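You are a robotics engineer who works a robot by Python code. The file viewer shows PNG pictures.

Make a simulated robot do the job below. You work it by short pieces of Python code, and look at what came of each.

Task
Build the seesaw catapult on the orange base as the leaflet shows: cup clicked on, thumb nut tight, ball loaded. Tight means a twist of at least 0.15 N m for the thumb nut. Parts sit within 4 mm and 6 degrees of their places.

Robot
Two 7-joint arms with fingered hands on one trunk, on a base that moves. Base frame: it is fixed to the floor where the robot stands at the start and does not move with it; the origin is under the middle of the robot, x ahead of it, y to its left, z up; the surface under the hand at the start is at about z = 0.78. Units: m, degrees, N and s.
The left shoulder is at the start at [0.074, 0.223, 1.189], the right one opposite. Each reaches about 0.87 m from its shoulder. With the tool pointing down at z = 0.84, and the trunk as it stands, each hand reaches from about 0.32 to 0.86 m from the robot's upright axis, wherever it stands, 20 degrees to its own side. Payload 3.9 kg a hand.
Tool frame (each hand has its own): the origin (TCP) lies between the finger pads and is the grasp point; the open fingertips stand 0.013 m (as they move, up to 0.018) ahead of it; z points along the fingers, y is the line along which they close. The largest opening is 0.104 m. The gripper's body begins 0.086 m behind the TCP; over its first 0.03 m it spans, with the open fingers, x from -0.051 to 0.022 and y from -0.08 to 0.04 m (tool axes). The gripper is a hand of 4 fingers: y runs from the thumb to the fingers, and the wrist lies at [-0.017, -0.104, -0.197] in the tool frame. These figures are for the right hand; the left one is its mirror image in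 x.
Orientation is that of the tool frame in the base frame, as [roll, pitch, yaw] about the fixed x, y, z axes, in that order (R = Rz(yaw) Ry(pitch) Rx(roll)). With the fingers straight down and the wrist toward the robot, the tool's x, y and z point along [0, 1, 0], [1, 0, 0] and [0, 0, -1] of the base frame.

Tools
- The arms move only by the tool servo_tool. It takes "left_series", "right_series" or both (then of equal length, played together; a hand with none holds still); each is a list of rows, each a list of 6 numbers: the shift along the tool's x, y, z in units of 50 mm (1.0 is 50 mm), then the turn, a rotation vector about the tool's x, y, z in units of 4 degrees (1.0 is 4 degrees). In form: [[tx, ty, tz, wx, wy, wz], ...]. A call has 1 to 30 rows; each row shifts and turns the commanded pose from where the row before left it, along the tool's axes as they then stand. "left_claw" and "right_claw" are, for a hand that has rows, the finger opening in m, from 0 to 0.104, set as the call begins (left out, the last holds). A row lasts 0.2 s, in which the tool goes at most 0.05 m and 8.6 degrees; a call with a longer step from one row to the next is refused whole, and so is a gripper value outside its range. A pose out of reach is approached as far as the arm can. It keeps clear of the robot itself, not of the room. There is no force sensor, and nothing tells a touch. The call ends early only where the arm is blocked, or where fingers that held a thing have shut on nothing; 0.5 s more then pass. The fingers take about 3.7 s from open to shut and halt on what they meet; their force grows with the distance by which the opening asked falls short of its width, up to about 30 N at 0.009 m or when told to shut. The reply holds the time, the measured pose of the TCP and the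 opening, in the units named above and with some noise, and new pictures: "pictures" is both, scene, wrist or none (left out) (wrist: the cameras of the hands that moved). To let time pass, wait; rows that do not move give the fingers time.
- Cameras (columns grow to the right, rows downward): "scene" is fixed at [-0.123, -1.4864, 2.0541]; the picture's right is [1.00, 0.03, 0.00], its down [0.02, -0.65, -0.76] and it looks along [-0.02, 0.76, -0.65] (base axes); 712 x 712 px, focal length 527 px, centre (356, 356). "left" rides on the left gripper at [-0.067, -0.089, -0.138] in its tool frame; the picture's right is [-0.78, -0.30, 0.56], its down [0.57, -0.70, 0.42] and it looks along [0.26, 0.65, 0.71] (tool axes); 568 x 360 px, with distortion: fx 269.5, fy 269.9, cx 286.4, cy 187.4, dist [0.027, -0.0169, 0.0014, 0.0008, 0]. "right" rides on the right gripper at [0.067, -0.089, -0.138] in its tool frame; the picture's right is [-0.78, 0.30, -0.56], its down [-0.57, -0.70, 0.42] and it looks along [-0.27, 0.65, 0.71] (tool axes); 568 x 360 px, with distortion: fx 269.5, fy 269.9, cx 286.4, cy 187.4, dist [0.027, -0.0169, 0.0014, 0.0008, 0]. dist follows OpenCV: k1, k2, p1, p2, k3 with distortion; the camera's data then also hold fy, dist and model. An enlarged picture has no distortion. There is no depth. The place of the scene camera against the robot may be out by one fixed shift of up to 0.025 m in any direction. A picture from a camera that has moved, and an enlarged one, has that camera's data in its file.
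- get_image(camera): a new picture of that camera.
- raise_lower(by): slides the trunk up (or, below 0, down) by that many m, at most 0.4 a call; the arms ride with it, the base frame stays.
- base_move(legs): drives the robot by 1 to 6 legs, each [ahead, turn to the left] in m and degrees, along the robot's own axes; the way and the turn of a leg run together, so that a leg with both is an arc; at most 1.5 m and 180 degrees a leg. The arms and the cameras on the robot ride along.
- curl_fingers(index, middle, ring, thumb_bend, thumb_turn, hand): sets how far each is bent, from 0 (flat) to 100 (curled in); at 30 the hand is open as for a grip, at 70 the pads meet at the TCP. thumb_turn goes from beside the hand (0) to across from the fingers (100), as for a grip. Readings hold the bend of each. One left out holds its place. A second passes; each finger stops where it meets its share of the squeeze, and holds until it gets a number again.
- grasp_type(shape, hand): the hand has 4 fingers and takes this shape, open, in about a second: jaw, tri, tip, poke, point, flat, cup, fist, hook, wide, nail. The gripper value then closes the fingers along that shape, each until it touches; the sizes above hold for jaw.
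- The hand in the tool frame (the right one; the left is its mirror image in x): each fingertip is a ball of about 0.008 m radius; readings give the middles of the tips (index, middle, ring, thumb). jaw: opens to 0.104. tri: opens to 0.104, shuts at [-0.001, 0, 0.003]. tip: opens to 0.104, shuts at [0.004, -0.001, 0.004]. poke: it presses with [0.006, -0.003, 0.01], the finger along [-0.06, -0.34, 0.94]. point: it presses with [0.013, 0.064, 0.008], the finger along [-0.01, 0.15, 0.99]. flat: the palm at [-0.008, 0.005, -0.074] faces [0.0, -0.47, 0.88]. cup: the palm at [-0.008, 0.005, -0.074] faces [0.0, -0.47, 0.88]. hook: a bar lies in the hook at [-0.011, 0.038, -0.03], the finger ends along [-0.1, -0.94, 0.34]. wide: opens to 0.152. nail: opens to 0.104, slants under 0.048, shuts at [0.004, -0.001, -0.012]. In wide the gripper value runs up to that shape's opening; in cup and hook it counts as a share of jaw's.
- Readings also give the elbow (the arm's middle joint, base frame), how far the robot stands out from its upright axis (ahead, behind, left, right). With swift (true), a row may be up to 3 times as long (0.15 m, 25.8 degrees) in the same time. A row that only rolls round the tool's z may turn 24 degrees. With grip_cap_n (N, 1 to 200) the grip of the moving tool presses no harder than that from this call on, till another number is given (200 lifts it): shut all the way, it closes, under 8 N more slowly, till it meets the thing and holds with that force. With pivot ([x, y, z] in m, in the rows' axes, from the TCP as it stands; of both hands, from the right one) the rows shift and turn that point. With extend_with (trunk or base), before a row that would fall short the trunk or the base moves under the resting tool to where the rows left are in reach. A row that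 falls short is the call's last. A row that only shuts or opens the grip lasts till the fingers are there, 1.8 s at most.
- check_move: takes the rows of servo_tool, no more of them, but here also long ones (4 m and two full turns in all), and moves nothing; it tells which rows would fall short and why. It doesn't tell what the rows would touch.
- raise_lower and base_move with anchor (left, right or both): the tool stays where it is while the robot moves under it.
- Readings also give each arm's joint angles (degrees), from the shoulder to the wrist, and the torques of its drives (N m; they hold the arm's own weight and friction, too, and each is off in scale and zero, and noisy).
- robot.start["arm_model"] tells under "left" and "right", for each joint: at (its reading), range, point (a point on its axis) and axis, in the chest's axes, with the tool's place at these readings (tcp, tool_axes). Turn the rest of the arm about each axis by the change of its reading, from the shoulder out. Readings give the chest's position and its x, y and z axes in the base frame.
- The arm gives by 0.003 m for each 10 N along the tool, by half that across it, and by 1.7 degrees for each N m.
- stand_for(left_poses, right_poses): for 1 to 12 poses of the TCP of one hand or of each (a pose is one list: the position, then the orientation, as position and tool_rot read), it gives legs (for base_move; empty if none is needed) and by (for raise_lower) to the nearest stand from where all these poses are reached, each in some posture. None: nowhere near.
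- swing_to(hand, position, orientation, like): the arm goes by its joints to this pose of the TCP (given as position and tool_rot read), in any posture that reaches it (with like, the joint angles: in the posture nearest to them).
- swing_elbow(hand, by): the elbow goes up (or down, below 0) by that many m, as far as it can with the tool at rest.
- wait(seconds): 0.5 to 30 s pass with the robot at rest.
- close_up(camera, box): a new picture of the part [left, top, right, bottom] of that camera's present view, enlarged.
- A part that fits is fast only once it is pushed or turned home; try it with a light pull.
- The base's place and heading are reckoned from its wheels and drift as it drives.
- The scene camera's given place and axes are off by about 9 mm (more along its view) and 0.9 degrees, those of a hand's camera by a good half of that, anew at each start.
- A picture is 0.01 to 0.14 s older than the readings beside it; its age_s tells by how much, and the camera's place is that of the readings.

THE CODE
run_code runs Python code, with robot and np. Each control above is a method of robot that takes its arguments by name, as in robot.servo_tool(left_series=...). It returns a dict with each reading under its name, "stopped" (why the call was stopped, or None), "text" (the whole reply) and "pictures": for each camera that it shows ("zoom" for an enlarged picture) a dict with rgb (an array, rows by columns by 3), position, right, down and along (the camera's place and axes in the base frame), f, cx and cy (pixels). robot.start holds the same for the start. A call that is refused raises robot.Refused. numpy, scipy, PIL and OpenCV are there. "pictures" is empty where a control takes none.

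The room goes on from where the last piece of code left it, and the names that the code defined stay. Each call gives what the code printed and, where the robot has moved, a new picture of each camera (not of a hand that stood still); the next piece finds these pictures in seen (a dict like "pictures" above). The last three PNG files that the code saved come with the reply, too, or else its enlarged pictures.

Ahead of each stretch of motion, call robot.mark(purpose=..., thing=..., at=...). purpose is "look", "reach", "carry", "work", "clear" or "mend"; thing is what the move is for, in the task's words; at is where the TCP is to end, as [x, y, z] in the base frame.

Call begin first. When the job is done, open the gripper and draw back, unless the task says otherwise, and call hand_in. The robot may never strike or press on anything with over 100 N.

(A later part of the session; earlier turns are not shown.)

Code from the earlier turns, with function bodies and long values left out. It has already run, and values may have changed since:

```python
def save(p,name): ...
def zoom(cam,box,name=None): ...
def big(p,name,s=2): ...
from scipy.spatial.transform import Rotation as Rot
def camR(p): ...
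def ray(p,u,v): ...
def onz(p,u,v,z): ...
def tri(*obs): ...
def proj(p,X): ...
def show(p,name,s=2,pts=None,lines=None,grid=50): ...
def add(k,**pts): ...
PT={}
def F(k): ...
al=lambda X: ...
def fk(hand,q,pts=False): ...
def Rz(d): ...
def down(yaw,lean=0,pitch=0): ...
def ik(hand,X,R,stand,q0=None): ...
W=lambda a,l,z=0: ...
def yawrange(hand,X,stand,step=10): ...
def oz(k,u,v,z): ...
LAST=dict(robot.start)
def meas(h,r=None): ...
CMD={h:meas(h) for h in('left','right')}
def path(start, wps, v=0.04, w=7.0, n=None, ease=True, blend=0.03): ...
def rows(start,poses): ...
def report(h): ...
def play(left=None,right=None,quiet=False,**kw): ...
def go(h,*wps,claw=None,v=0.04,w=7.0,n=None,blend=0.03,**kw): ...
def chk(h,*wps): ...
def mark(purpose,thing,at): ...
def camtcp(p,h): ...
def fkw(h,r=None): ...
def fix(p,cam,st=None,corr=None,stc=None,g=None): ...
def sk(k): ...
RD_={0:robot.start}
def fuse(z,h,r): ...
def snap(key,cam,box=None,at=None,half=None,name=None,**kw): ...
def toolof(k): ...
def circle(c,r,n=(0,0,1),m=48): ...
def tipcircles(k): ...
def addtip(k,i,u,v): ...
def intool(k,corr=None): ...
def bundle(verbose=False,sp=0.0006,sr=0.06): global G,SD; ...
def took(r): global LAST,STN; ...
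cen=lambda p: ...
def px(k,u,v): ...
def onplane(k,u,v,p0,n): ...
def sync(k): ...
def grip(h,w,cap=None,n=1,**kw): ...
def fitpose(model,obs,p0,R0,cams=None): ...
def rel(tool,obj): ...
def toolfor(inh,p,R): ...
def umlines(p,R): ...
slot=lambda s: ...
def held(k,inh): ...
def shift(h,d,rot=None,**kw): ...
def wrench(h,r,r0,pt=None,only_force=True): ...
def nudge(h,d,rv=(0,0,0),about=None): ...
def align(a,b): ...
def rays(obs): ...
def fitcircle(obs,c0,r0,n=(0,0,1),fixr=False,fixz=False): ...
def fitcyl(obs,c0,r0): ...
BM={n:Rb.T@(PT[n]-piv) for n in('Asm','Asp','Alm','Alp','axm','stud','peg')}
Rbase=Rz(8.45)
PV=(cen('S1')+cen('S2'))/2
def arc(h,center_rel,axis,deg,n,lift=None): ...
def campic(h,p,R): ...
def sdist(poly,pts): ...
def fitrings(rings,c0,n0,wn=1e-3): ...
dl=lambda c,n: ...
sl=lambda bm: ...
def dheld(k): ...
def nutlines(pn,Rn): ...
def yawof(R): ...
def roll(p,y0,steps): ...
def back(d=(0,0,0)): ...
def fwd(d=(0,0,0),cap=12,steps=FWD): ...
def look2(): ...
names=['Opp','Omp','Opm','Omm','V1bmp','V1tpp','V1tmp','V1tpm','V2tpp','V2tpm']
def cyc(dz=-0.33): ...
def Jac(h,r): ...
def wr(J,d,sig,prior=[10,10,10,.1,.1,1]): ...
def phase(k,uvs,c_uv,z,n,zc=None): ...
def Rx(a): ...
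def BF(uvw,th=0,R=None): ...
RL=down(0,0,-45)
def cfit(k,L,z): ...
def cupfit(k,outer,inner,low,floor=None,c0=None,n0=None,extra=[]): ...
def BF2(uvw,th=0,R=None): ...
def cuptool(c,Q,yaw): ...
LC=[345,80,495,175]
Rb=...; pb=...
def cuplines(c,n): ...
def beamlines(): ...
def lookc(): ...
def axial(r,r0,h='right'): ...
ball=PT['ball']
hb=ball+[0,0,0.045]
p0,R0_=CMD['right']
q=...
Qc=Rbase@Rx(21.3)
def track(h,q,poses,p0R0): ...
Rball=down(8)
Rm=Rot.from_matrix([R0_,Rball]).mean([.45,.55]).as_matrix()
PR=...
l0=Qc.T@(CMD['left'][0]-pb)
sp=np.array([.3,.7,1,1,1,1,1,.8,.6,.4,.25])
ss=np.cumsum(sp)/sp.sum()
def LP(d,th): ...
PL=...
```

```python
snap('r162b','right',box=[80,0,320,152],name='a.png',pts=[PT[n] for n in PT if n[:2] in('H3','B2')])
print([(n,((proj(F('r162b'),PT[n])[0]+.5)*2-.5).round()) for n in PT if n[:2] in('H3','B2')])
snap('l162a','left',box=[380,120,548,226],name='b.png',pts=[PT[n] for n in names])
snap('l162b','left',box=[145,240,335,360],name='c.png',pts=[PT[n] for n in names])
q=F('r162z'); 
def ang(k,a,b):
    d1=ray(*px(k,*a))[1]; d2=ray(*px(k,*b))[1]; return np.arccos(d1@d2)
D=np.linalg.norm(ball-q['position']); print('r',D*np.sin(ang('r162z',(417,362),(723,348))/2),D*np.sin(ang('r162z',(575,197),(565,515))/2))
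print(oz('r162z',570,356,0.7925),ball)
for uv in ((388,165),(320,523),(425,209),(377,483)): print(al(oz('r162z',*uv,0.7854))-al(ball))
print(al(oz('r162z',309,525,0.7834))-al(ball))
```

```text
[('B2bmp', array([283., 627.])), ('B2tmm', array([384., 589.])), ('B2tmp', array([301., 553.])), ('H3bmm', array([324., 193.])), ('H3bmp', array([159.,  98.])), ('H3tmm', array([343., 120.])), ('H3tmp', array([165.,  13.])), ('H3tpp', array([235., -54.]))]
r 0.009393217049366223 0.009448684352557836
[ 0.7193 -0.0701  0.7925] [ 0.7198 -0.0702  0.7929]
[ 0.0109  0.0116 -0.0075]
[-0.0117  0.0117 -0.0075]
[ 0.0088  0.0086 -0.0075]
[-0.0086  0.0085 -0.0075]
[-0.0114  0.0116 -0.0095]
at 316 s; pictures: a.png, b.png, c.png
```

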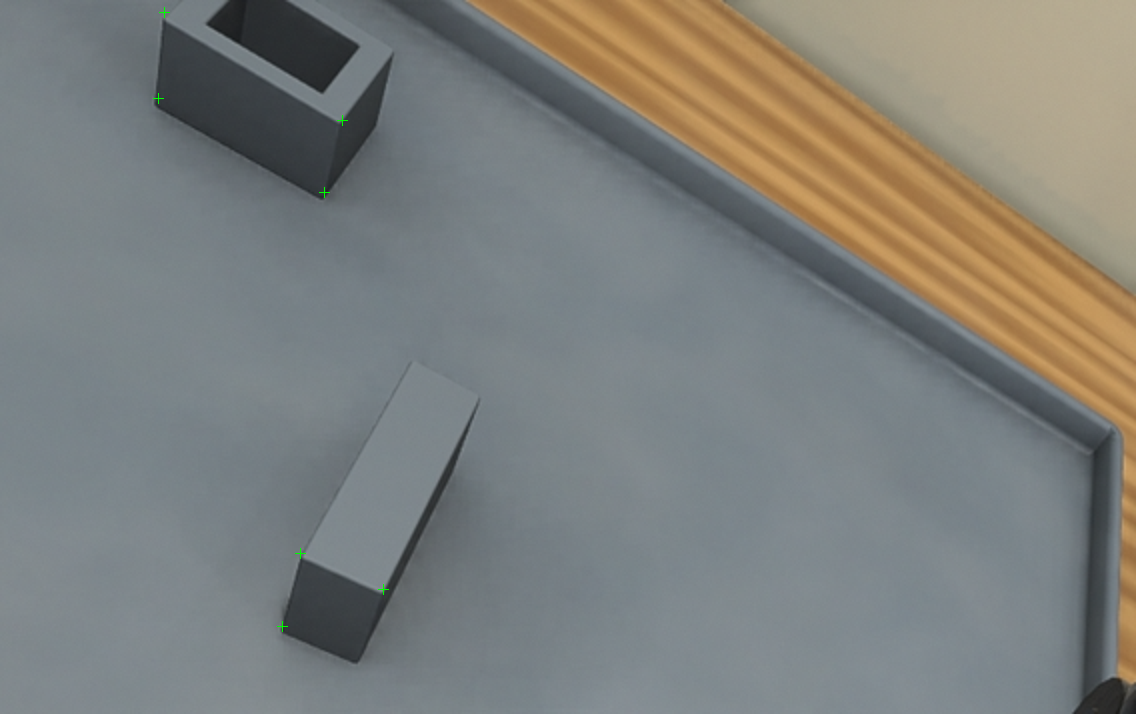

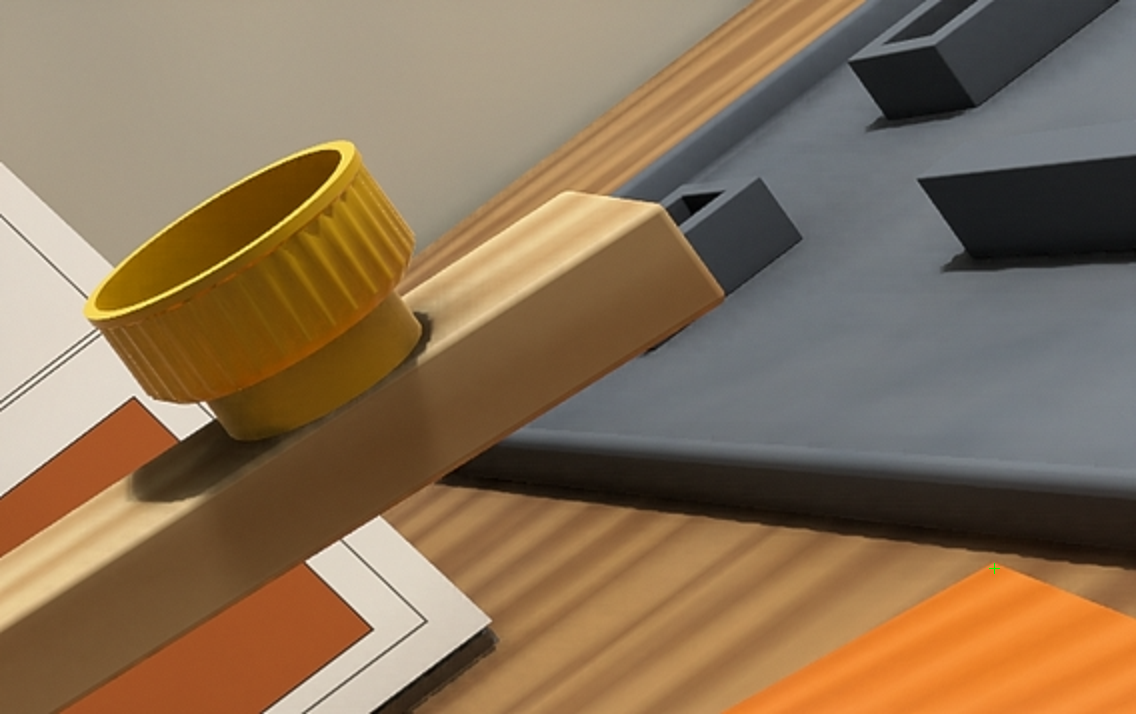

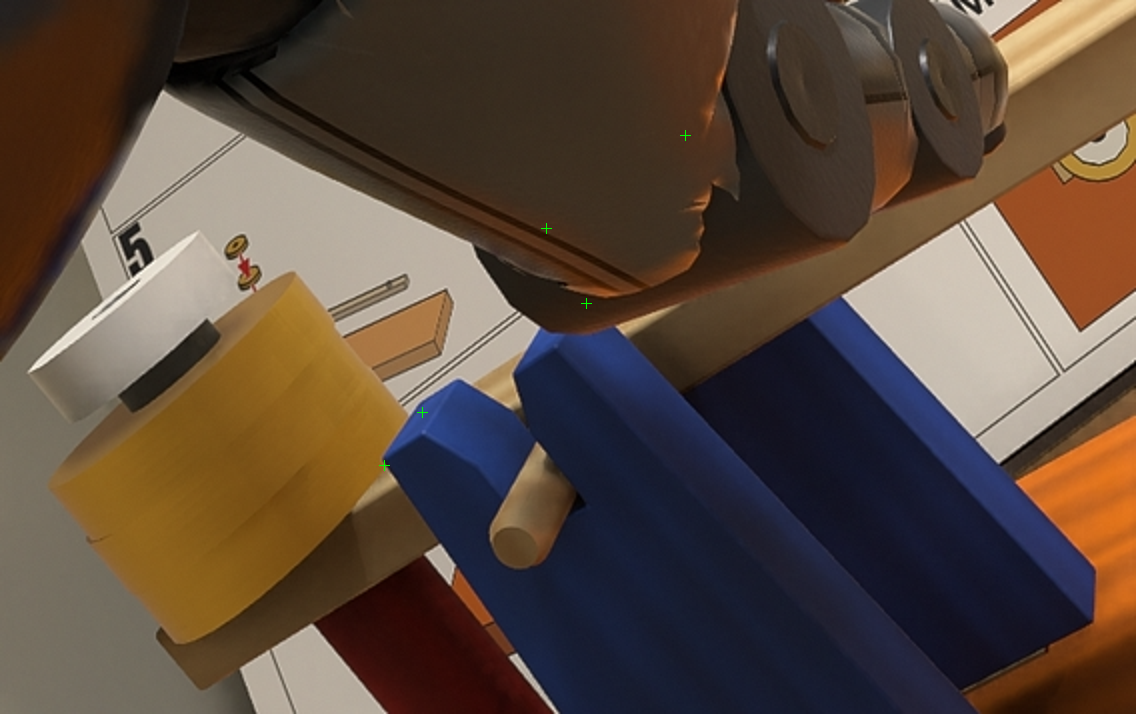

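```python
add('r162b',B2bmp=(282,631),B2tmm=(384,593),B2tmp=(302,555),H3bmm=(321,198),H3bmp=(156,106),H3tmm=(340,121),H3tmp=(162,18)); add('l162a',Opm=(995,563)); bundle()
ball=oz('r162z',570,356,0.7929); print(ball)
pb,Rb=fitpose(BM,{'l162a':dict(Alm=(662,204),Alp=(566,191),Almb=(726,298)),'l162b':dict(axm=(514,547),Asm=(157,630),Asmb=(202,690),nut=(117,299))},PV,Rbase)
print(Rbase.T@(pb-PV)*1000, Rot.from_matrix(Rbase.T@Rb).as_euler('xyz',degrees=True))
sync('r162b'); tgt=ball+Rball@[0.0007,0,0]+[0,0,0.0048]
mark('reach','ball',tgt)
r=go('right',(tgt,Rball),claw=0.028,n=6)
print(wrench('right',r,RD_[162]))
snap('r163z','right',box=[240,214,336,274],name='a.png',pts=[ball]); snap('r163','right',name='b.png',pts=[PT[n] for n in PT if n[:2] in('H3','B2')])
tp,tR=toolof('r163z'); print(tR.T@(ball-tp)*1000,tp)
```

```text
left mm [-5.5  0.7 -0.2] deg [-0.5   0.25  0.41] sd [0.4 0.4 0.4] [0.05 0.06 0.04]
right mm [3.8 0.  6.2] deg [ 0.36 -0.36  0.8 ] sd [0.3 0.3 0.4] [0.04 0.04 0.03]
scene mm [-2.8 11.3  1. ] deg [-0.12 -0.01  0.48] sd [2.3 2.2 1.5] [0.04 0.05 0.05]
G [-2.3093  0.071 ] -0.345180952603999 cost 216.6 680
l1a rms 1.9 max 4.4 peg
r17b rms 1.9 max 3.8 H1bmm
r28 rms 2.6 max 4.3 H3bmm
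s2 rms 1.4 max 4.2 Asp
('right', 144) [ 0.29 -0.13  0.  ] [ 0.01  0.01 -0.02]
('right', 150) [ 0.2  -0.02 -0.23] [0.   0.01 0.02]
('right', 162) [ 0.19 -0.21 -0.35] [0.02 0.02 0.1 ]
[ 0.7194 -0.07    0.7929]
fit [0.4571 0.5569 0.8948] rpy [-0.03 -0.55  8.57] res [-2.5 -0.  -0.9 -0.7  3.3  1.9 -0.8 -2.2  0.5  3.5  4.3  1.  -3.8 -3.8]
[-0.975   1.052   2.1055] [-0.0328 -0.5486  0.1247]
[163] t=317.6 right p=[ 0.7192 -0.0704  0.7979] err_mm=[-0.1 -1.1  0.2] err_deg=[-0.21  0.07 -0.1 ] open=0.0269 stop=None
    q=[44.0, 116.7, -111.6, 118.3, -11.1, -27.5, 139.5] tau=[4.52, 9.7, 4.36, -1.34, 0.04, -0.36, -0.07]
[ 0.33  0.61 -0.13]
[ 0.1921 -0.3288  5.0288] [ 0.7197 -0.0701  0.7979]
at 318 s; pictures: scene, right, a.png, b.png
```

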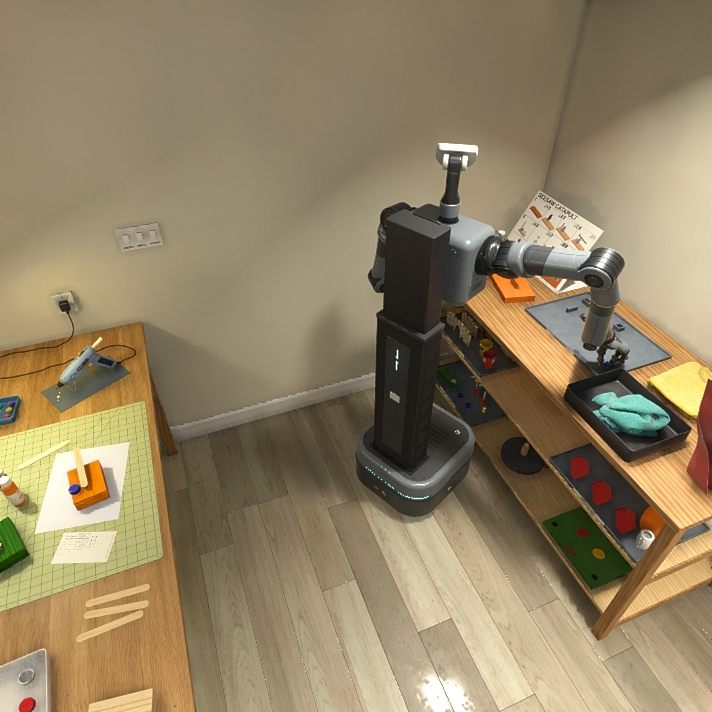

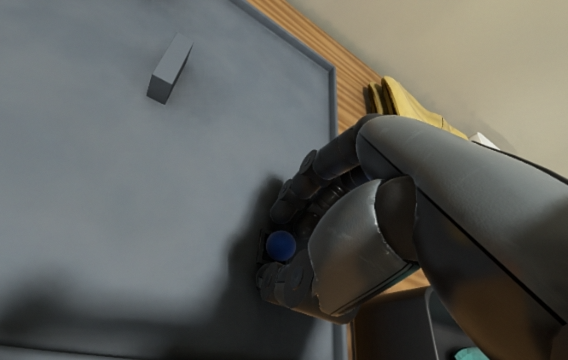

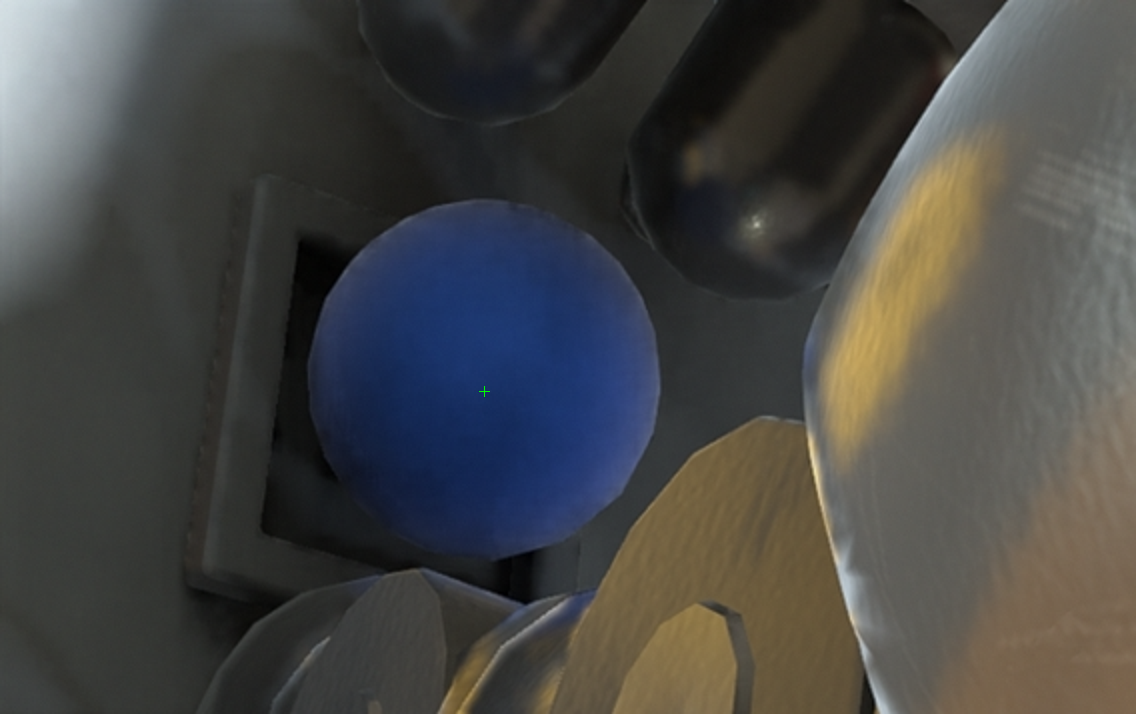

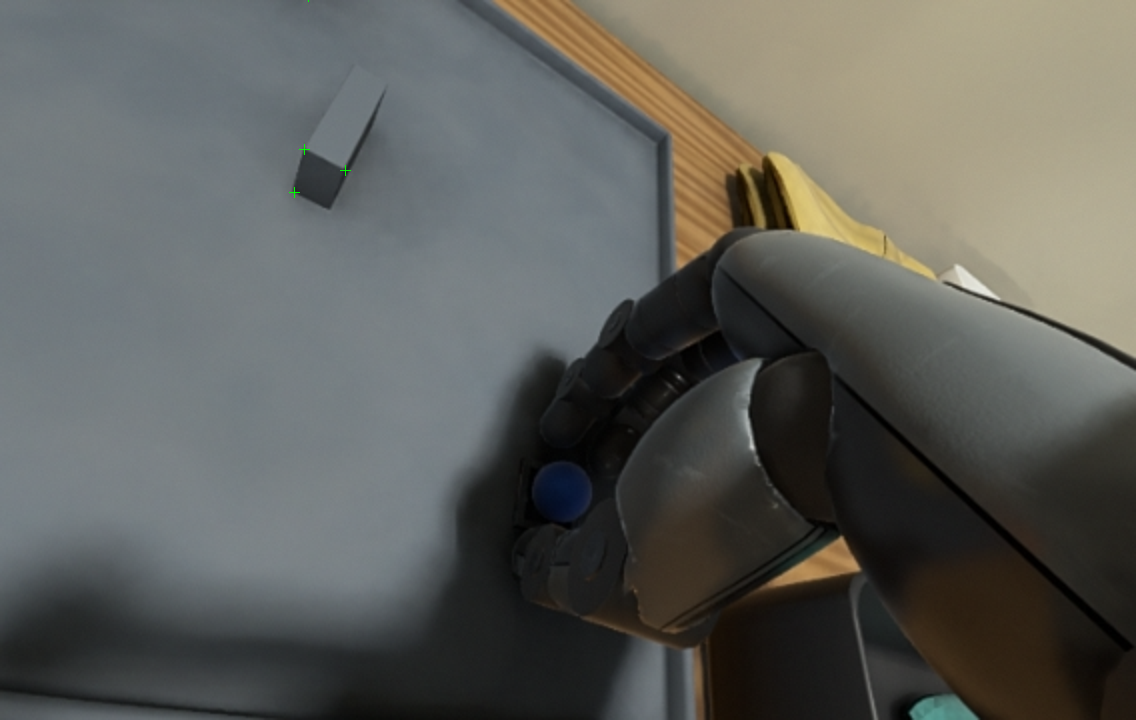

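```python
r=grip('right',0.0,cap=6)
snap('r164z','right',box=[240,214,336,274],name='a.png',pts=[ball])
rim=[(85,312),(92,322),(140,312),(250,254),(330,195),(357,155),(343,140),(280,160),(190,213),(115,273)]
c0=pb+Rb@[0,-.1778,.024]
show(F('l162a'),'b.png',2,lines=cuplines(c0,Rb[:,2]))
print(c0)
```

```text
[164] t=319.1 right p=[ 0.7191 -0.0703  0.7982] err_mm=[-0.2 -1.   0.5] err_deg=[-0.2  -0.03 -0.1 ] open=0.0135 stop=None
    q=[44.0, 116.8, -111.6, 118.4, -11.2, -27.6, 139.5] tau=[3.99, 9.42, 3.42, -0.91, -0.03, -0.1, -0.02]
    tips [[0.0079, 0.0142, 0.0043], [-0.0115, 0.0156, 0.0039], [-0.0308, -0.0068, -0.0591], [-0.0005, -0.0144, 0.0028]]
[0.4834 0.3811 0.9189]
at 319 s; pictures: scene, right, a.png, b.png
```

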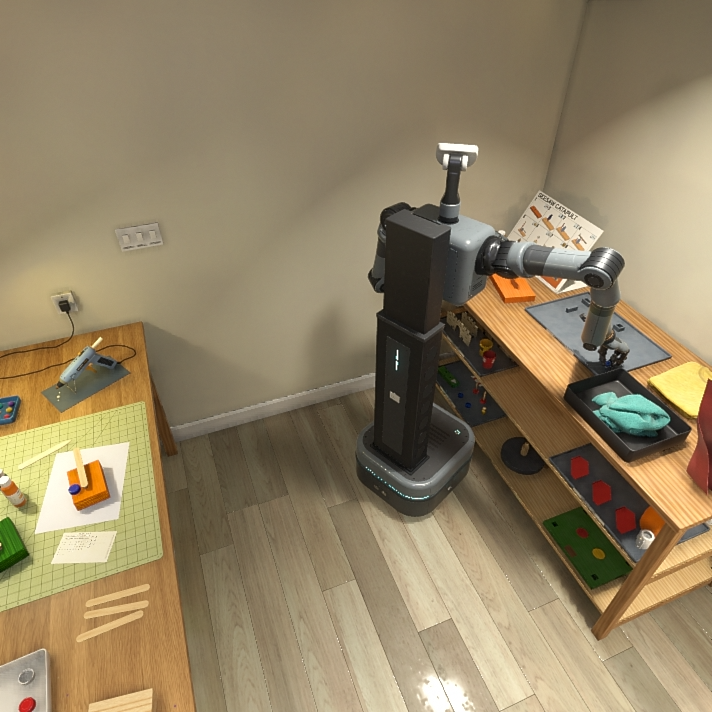

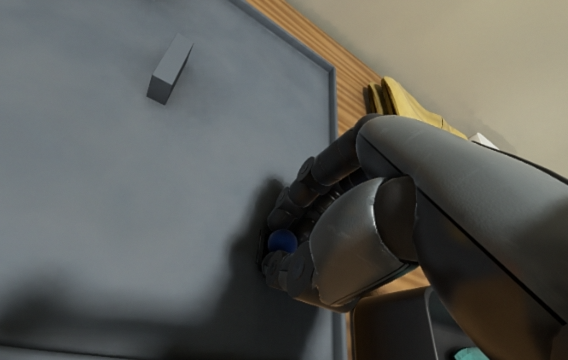

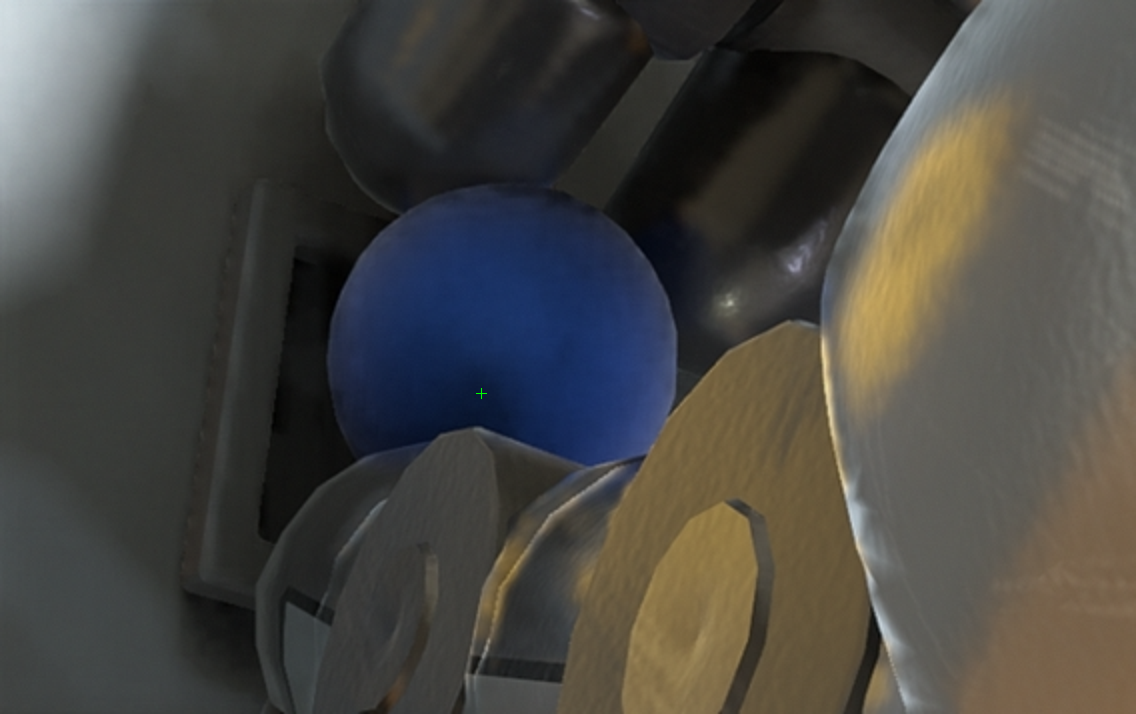

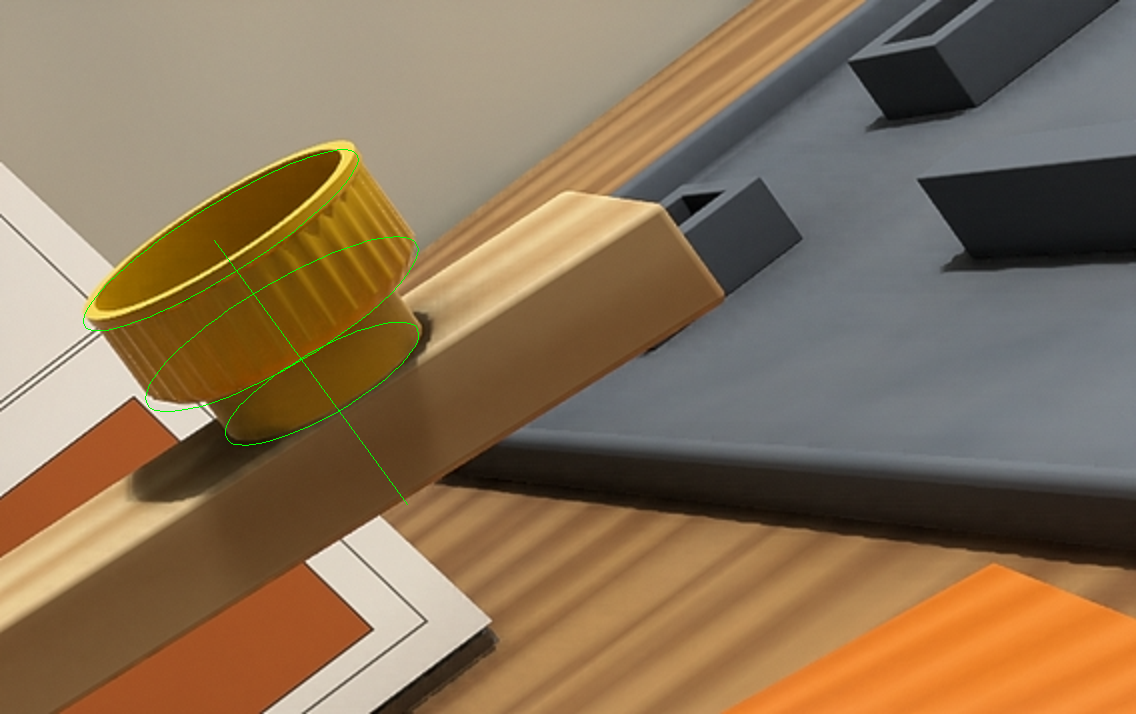

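```python
cupc=c0+[0,0,0.0007]; Rp=down(52); p0=CMD['right'][0]
PR=path(CMD['right'],[(p0+[-0.002,0.006,0.085],Rball),(W(.66,-.06,.96),down(28)),(cupc+[0.012,-0.02,0.075],down(49)),(cupc+[0,0,0.030],Rp)],v=0.035,w=6); print(len(PR))
print(robot.check_move(right_series=rows(CMD['right'],PR))['text'])
mark('carry','ball',cupc+[0,0,0.011])
r=play(right=PR)
snap('r165z','right',box=[225,210,335,280],name='a.png',lines=[circle(cupc,.01526,[0,0,1],60)])
LD=[350,105,490,194]
snap('l165z','left',box=LD,name='b.png',lines=[circle(cupc,.01526,[0,0,1],60),[cupc,cupc+[0,0,.03]]])
```

```text
20
every row is in reach
right fingertips at the last pose, as now bent (base frame): [[0.486, 0.397, 0.945], [0.502, 0.386, 0.945], [0.503, 0.357, 1.008], [0.475, 0.369, 0.946]]
[165] t=323.7 right p=[0.484  0.3799 0.9503] err_mm=[ 0.6 -1.2  0.7] err_deg=[-0.1  0.2  0. ] open=0.0128 stop=None
    q=[48.9, 53.9, -59.8, 129.6, 33.2, -85.6, 76.2] tau=[13.61, 3.26, 7.69, 2.06, -1.06, 0.33, 0.01]
at 324 s; pictures: scene, right, a.png, b.png
```

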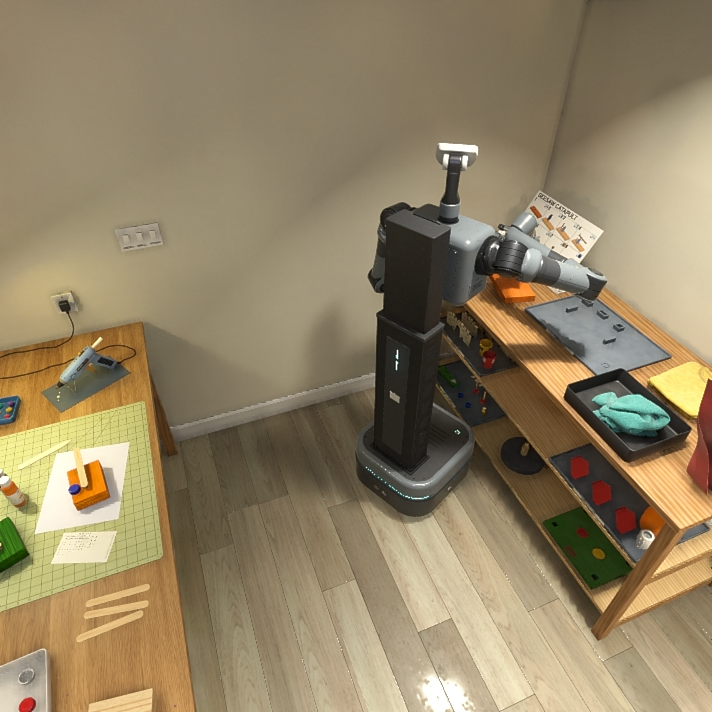

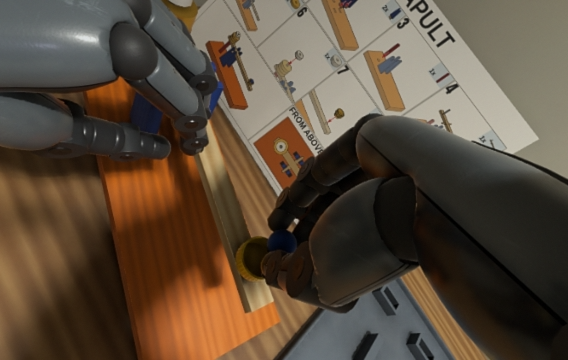

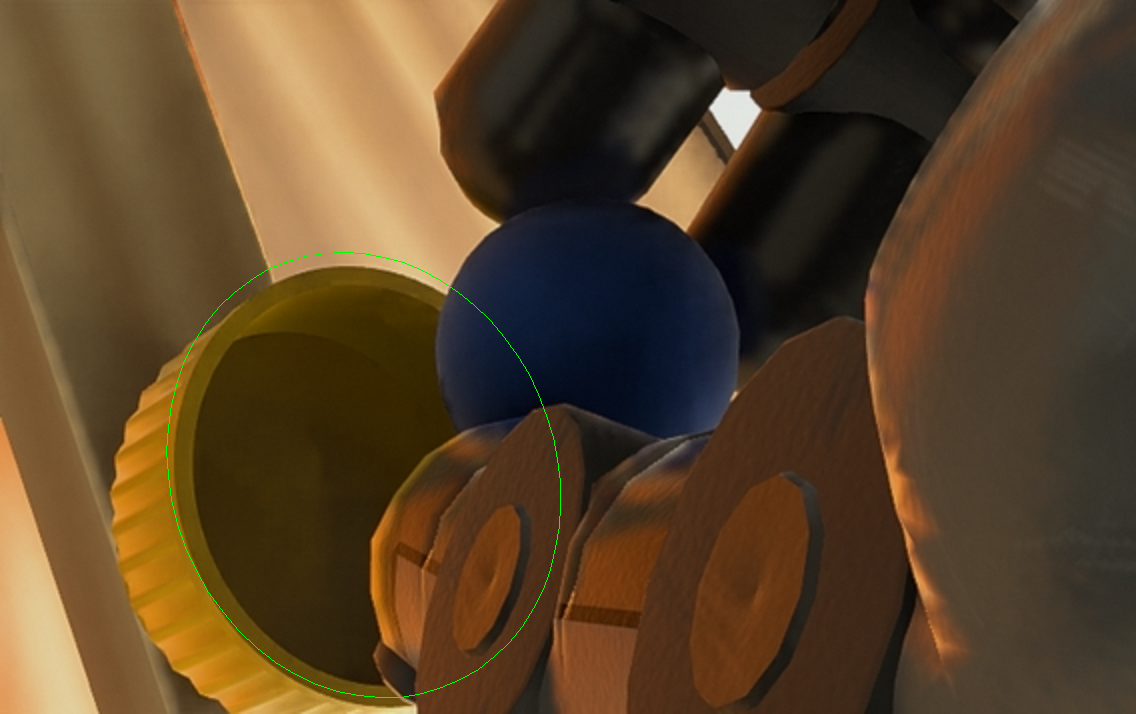

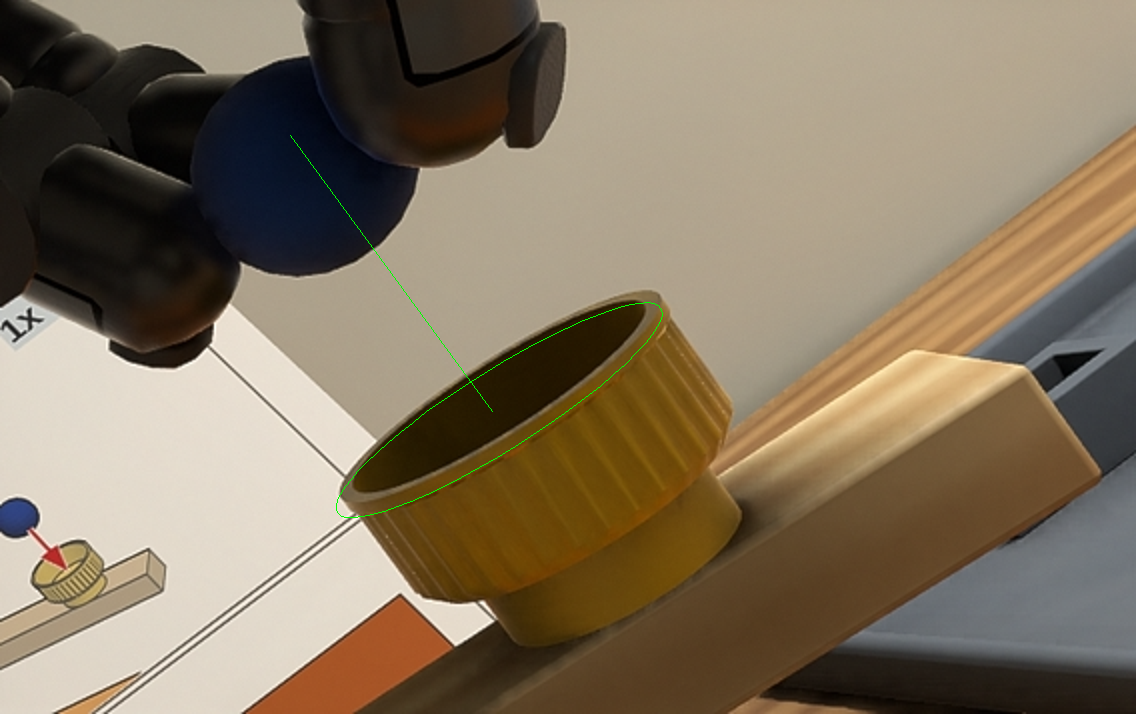

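```python
B,e=tri(px('r165z',587,353),px('l165z',305,166)); print(B,e)
cc,nn=fitrings([(.01526,0,{'r165z':[(173,460),(200,350),(272,283),(350,266),(440,290),(190,560),(260,660),(380,706)],'l165z':[(340,492),(365,503),(470,469),(600,374),(662,303),(645,291),(560,318),(430,399)]})],cupc,[0,0,1],wn=0.1)
tp,tR=toolof('r165z'); print((B-cc)*1000,tR.T@(B-tp)*1000)
d=(cc-B)*1000; d[2]=(cc[2]+0.0125-tp[2])*1000; print(d)
r=shift('right',d,n=4)
snap('l166z','left',box=LD,name='a.png'); snap('r166z','right',box=[225,210,335,280],name='b.png')
```

```text
[0.4839 0.3814 0.9466] [0.2, 0.2]
rings [0.4832 0.3802 0.9204] n [-0.007   0.0125  0.9999] res [-0.11 -0.01 -0.16 -0.25 -0.2   0.06  0.13 -0.22  0.15 -0.29  0.4  -0.15 -0.29 -0.31  0.03  0.06]
[ 0.713   1.2431 26.2033] [0.6912 1.0087 4.0503]
[ -0.713   -1.2431 -17.7561]
[166] t=324.8 right p=[0.4839 0.3795 0.9323] err_mm=[ 1.2 -0.3  0.4] err_deg=[-0.16  0.12 -0.  ] open=0.0138 stop=None
    q=[47.2, 53.3, -61.5, 128.6, 30.3, -84.0, 76.7] tau=[13.16, 3.26, 7.73, 2.73, -1.21, 0.4, 0.01]
at 325 s; pictures: scene, right, a.png, b.png
```

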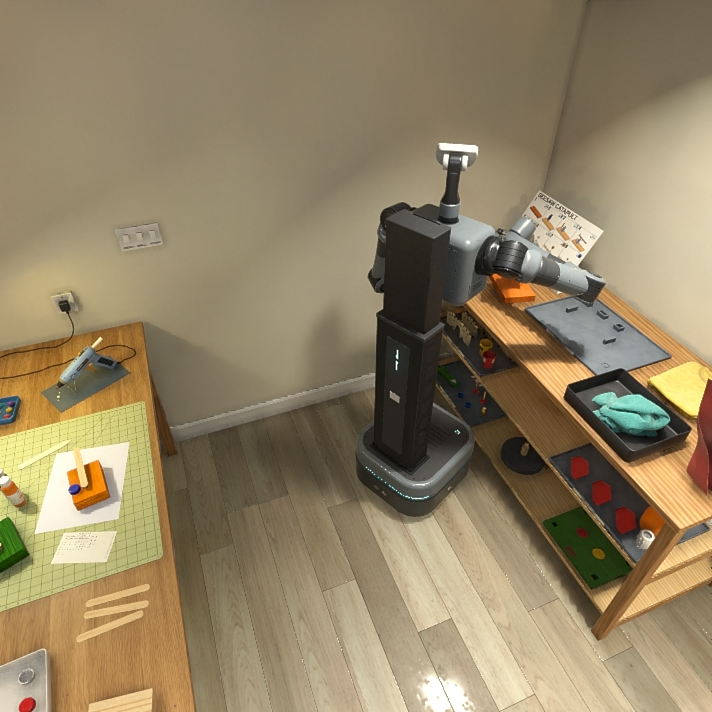

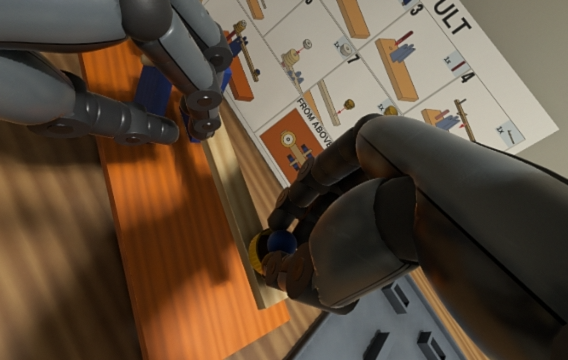

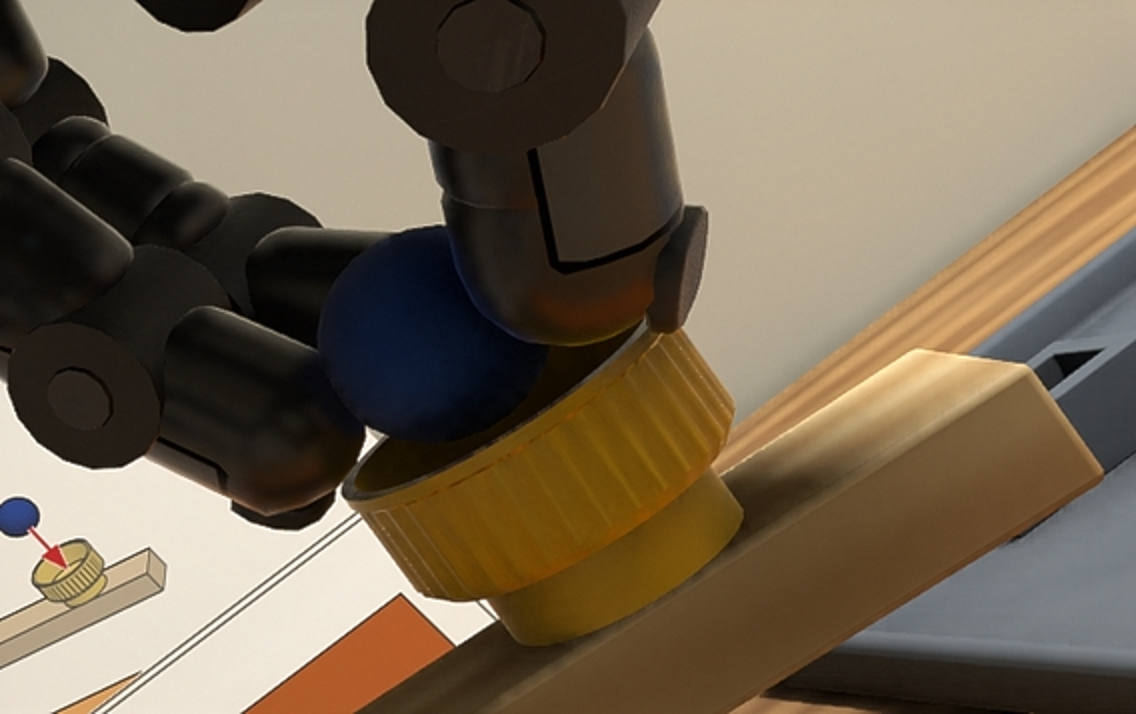

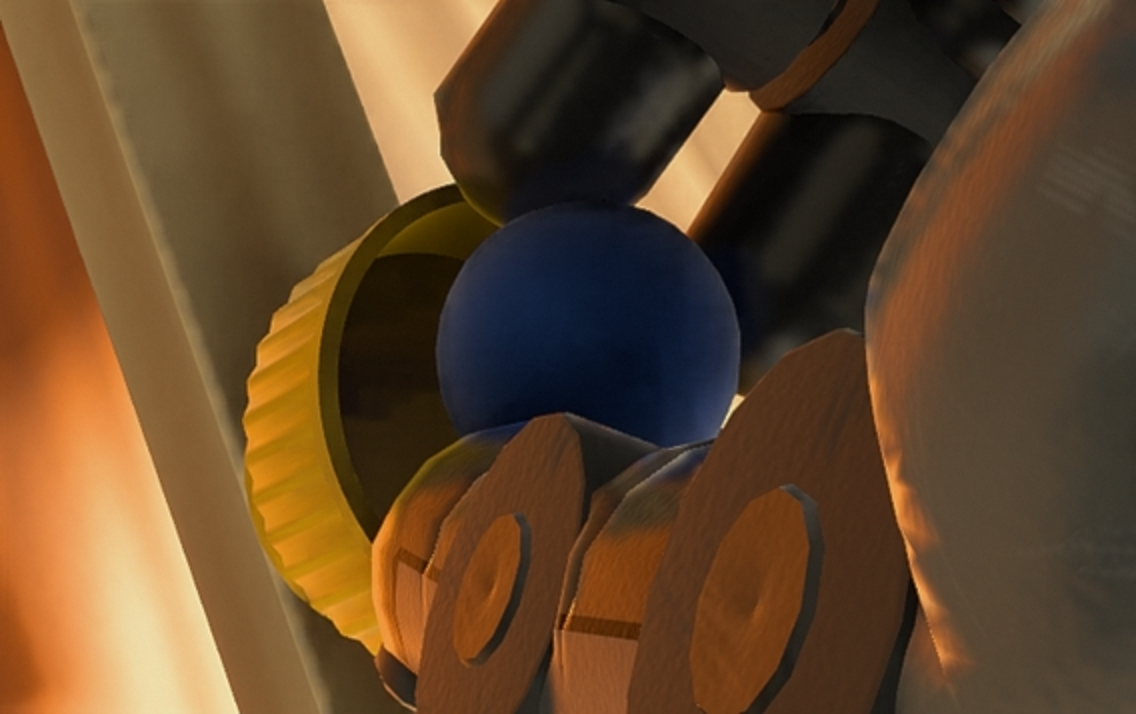

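```python
mark('clear','ball',CMD['right'][0]+[0,0,0.07])
r=grip('right',0.024)
snap('l167z','left',box=LD,name='a.png'); snap('r167z','right',box=[225,210,335,280],name='b.png')
```

```text
[167] t=326.3 right p=[0.4839 0.3794 0.9323] err_mm=[ 1.2 -0.4  0.4] err_deg=[-0.16  0.12 -0.  ] open=0.0243 stop=None
    q=[47.2, 53.3, -61.5, 128.6, 30.3, -84.0, 76.7] tau=[13.43, 3.34, 8.09, 2.78, -1.17, 0.32, 0.02]
    tips [[0.0089, 0.0192, 0.0035], [-0.0115, 0.0193, 0.0026], [-0.0303, -0.007, -0.0561], [0.0006, -0.0201, 0.0024]]
at 326 s; pictures: scene, right, a.png, b.png
```

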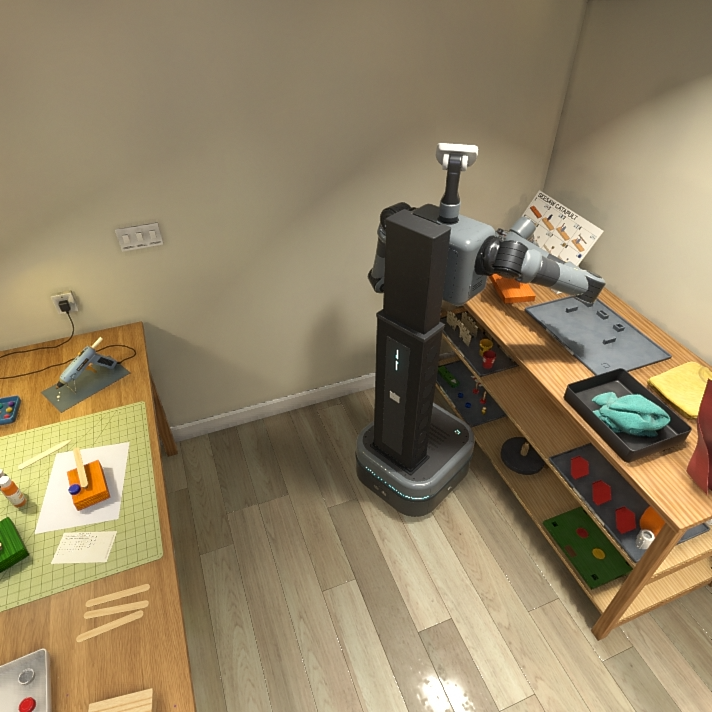

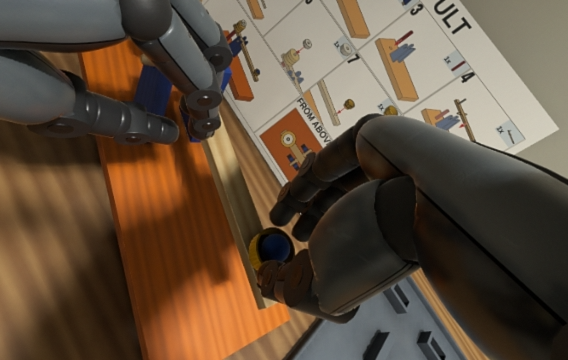

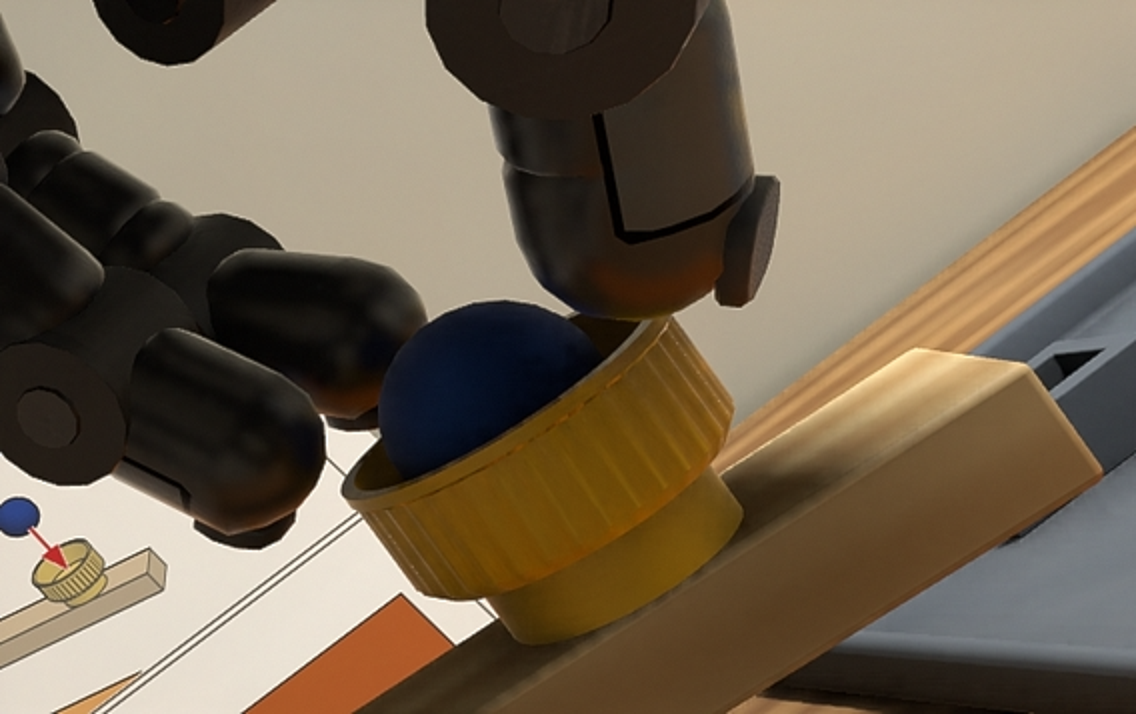

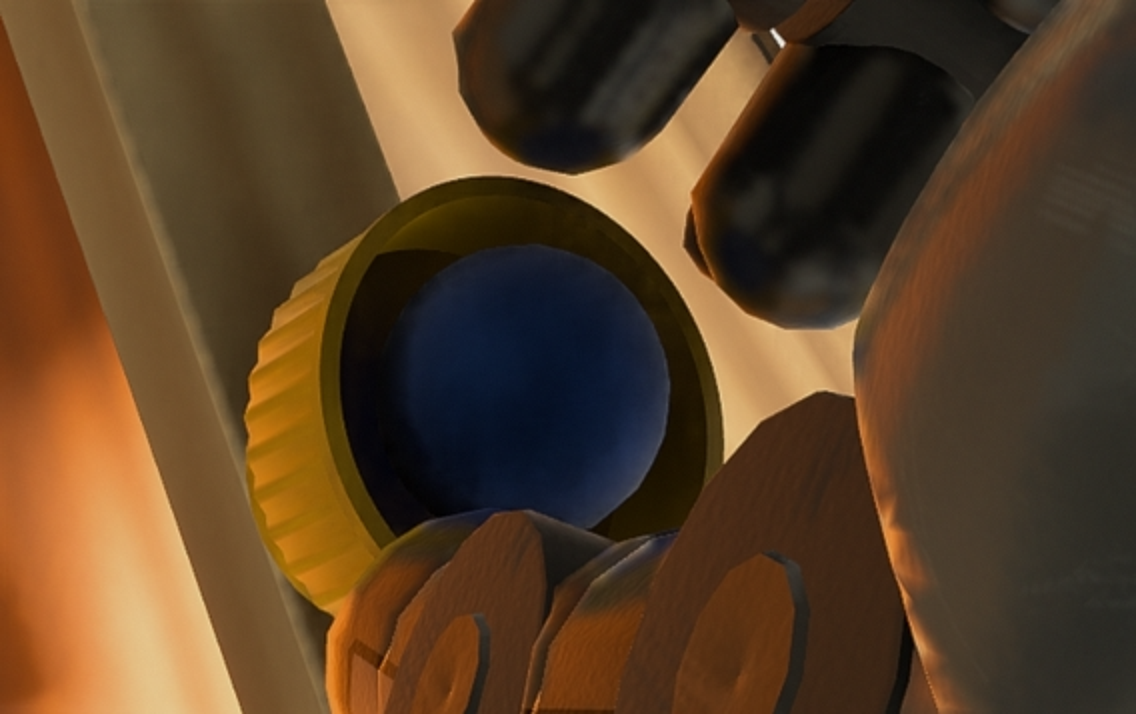

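```python
p0=CMD['right'][0]; endR=(np.array([0.53,0.31,1.02]),down(62)); endL=(np.array([0.325,0.485,0.945]),CMD['left'][1])
PR=path(CMD['right'],[(p0+[0,0,0.045],Rp),endR],n=9); PL=path(CMD['left'],[endL],n=9)
print(robot.check_move(right_series=rows(CMD['right'],PR),left_series=rows(CMD['left'],PL))['text'])
mark('clear','ball',endR[0])
r=play(left=PL,right=PR,left_claw=0.07,right_claw=0.08)
snap('l168','left',box=[200,140,500,330],name='a.png',pts=[PT[n] for n in names])
snap('r168','right',name='b.png',pts=[PT[n] for n in names])
```

```text
every row is in reach
left fingertips at the last pose, as now bent (base frame): [[0.337, 0.478, 0.95], [0.334, 0.497, 0.95], [0.329, 0.515, 0.952], [0.319, 0.484, 0.935]]
right fingertips at the last pose, as now bent (base frame): [[0.531, 0.331, 1.016], [0.549, 0.321, 1.017], [0.553, 0.289, 1.076], [0.521, 0.292, 1.018]]
[168] t=328.5 left p=[0.3256 0.4837 0.9461] err_mm=[ 0.6 -1.3  1.1] err_deg=[ 0.   -0.    0.05] open=0.0681 stop=None
    q=[-17.4, 34.6, -14.3, 137.9, 48.2, -27.0, -18.0] tau=[5.01, 2.9, 3.68, 8.04, -0.58, 1.12, 0.08]
[168] t=328.5 right p=[0.5297 0.3087 1.0202] err_mm=[-0.3 -1.3  0.2] err_deg=[-0.18 -0.13 -0.  ] open=0.0814 stop=None
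    q=[41.8, 76.8, -40.8, 141.0, 53.8, -74.4, 60.1] tau=[11.51, 5.05, 7.4, -0.02, -0.99, 0.51, -0.06]
at 329 s; pictures: scene, right, left, a.png, b.png
```

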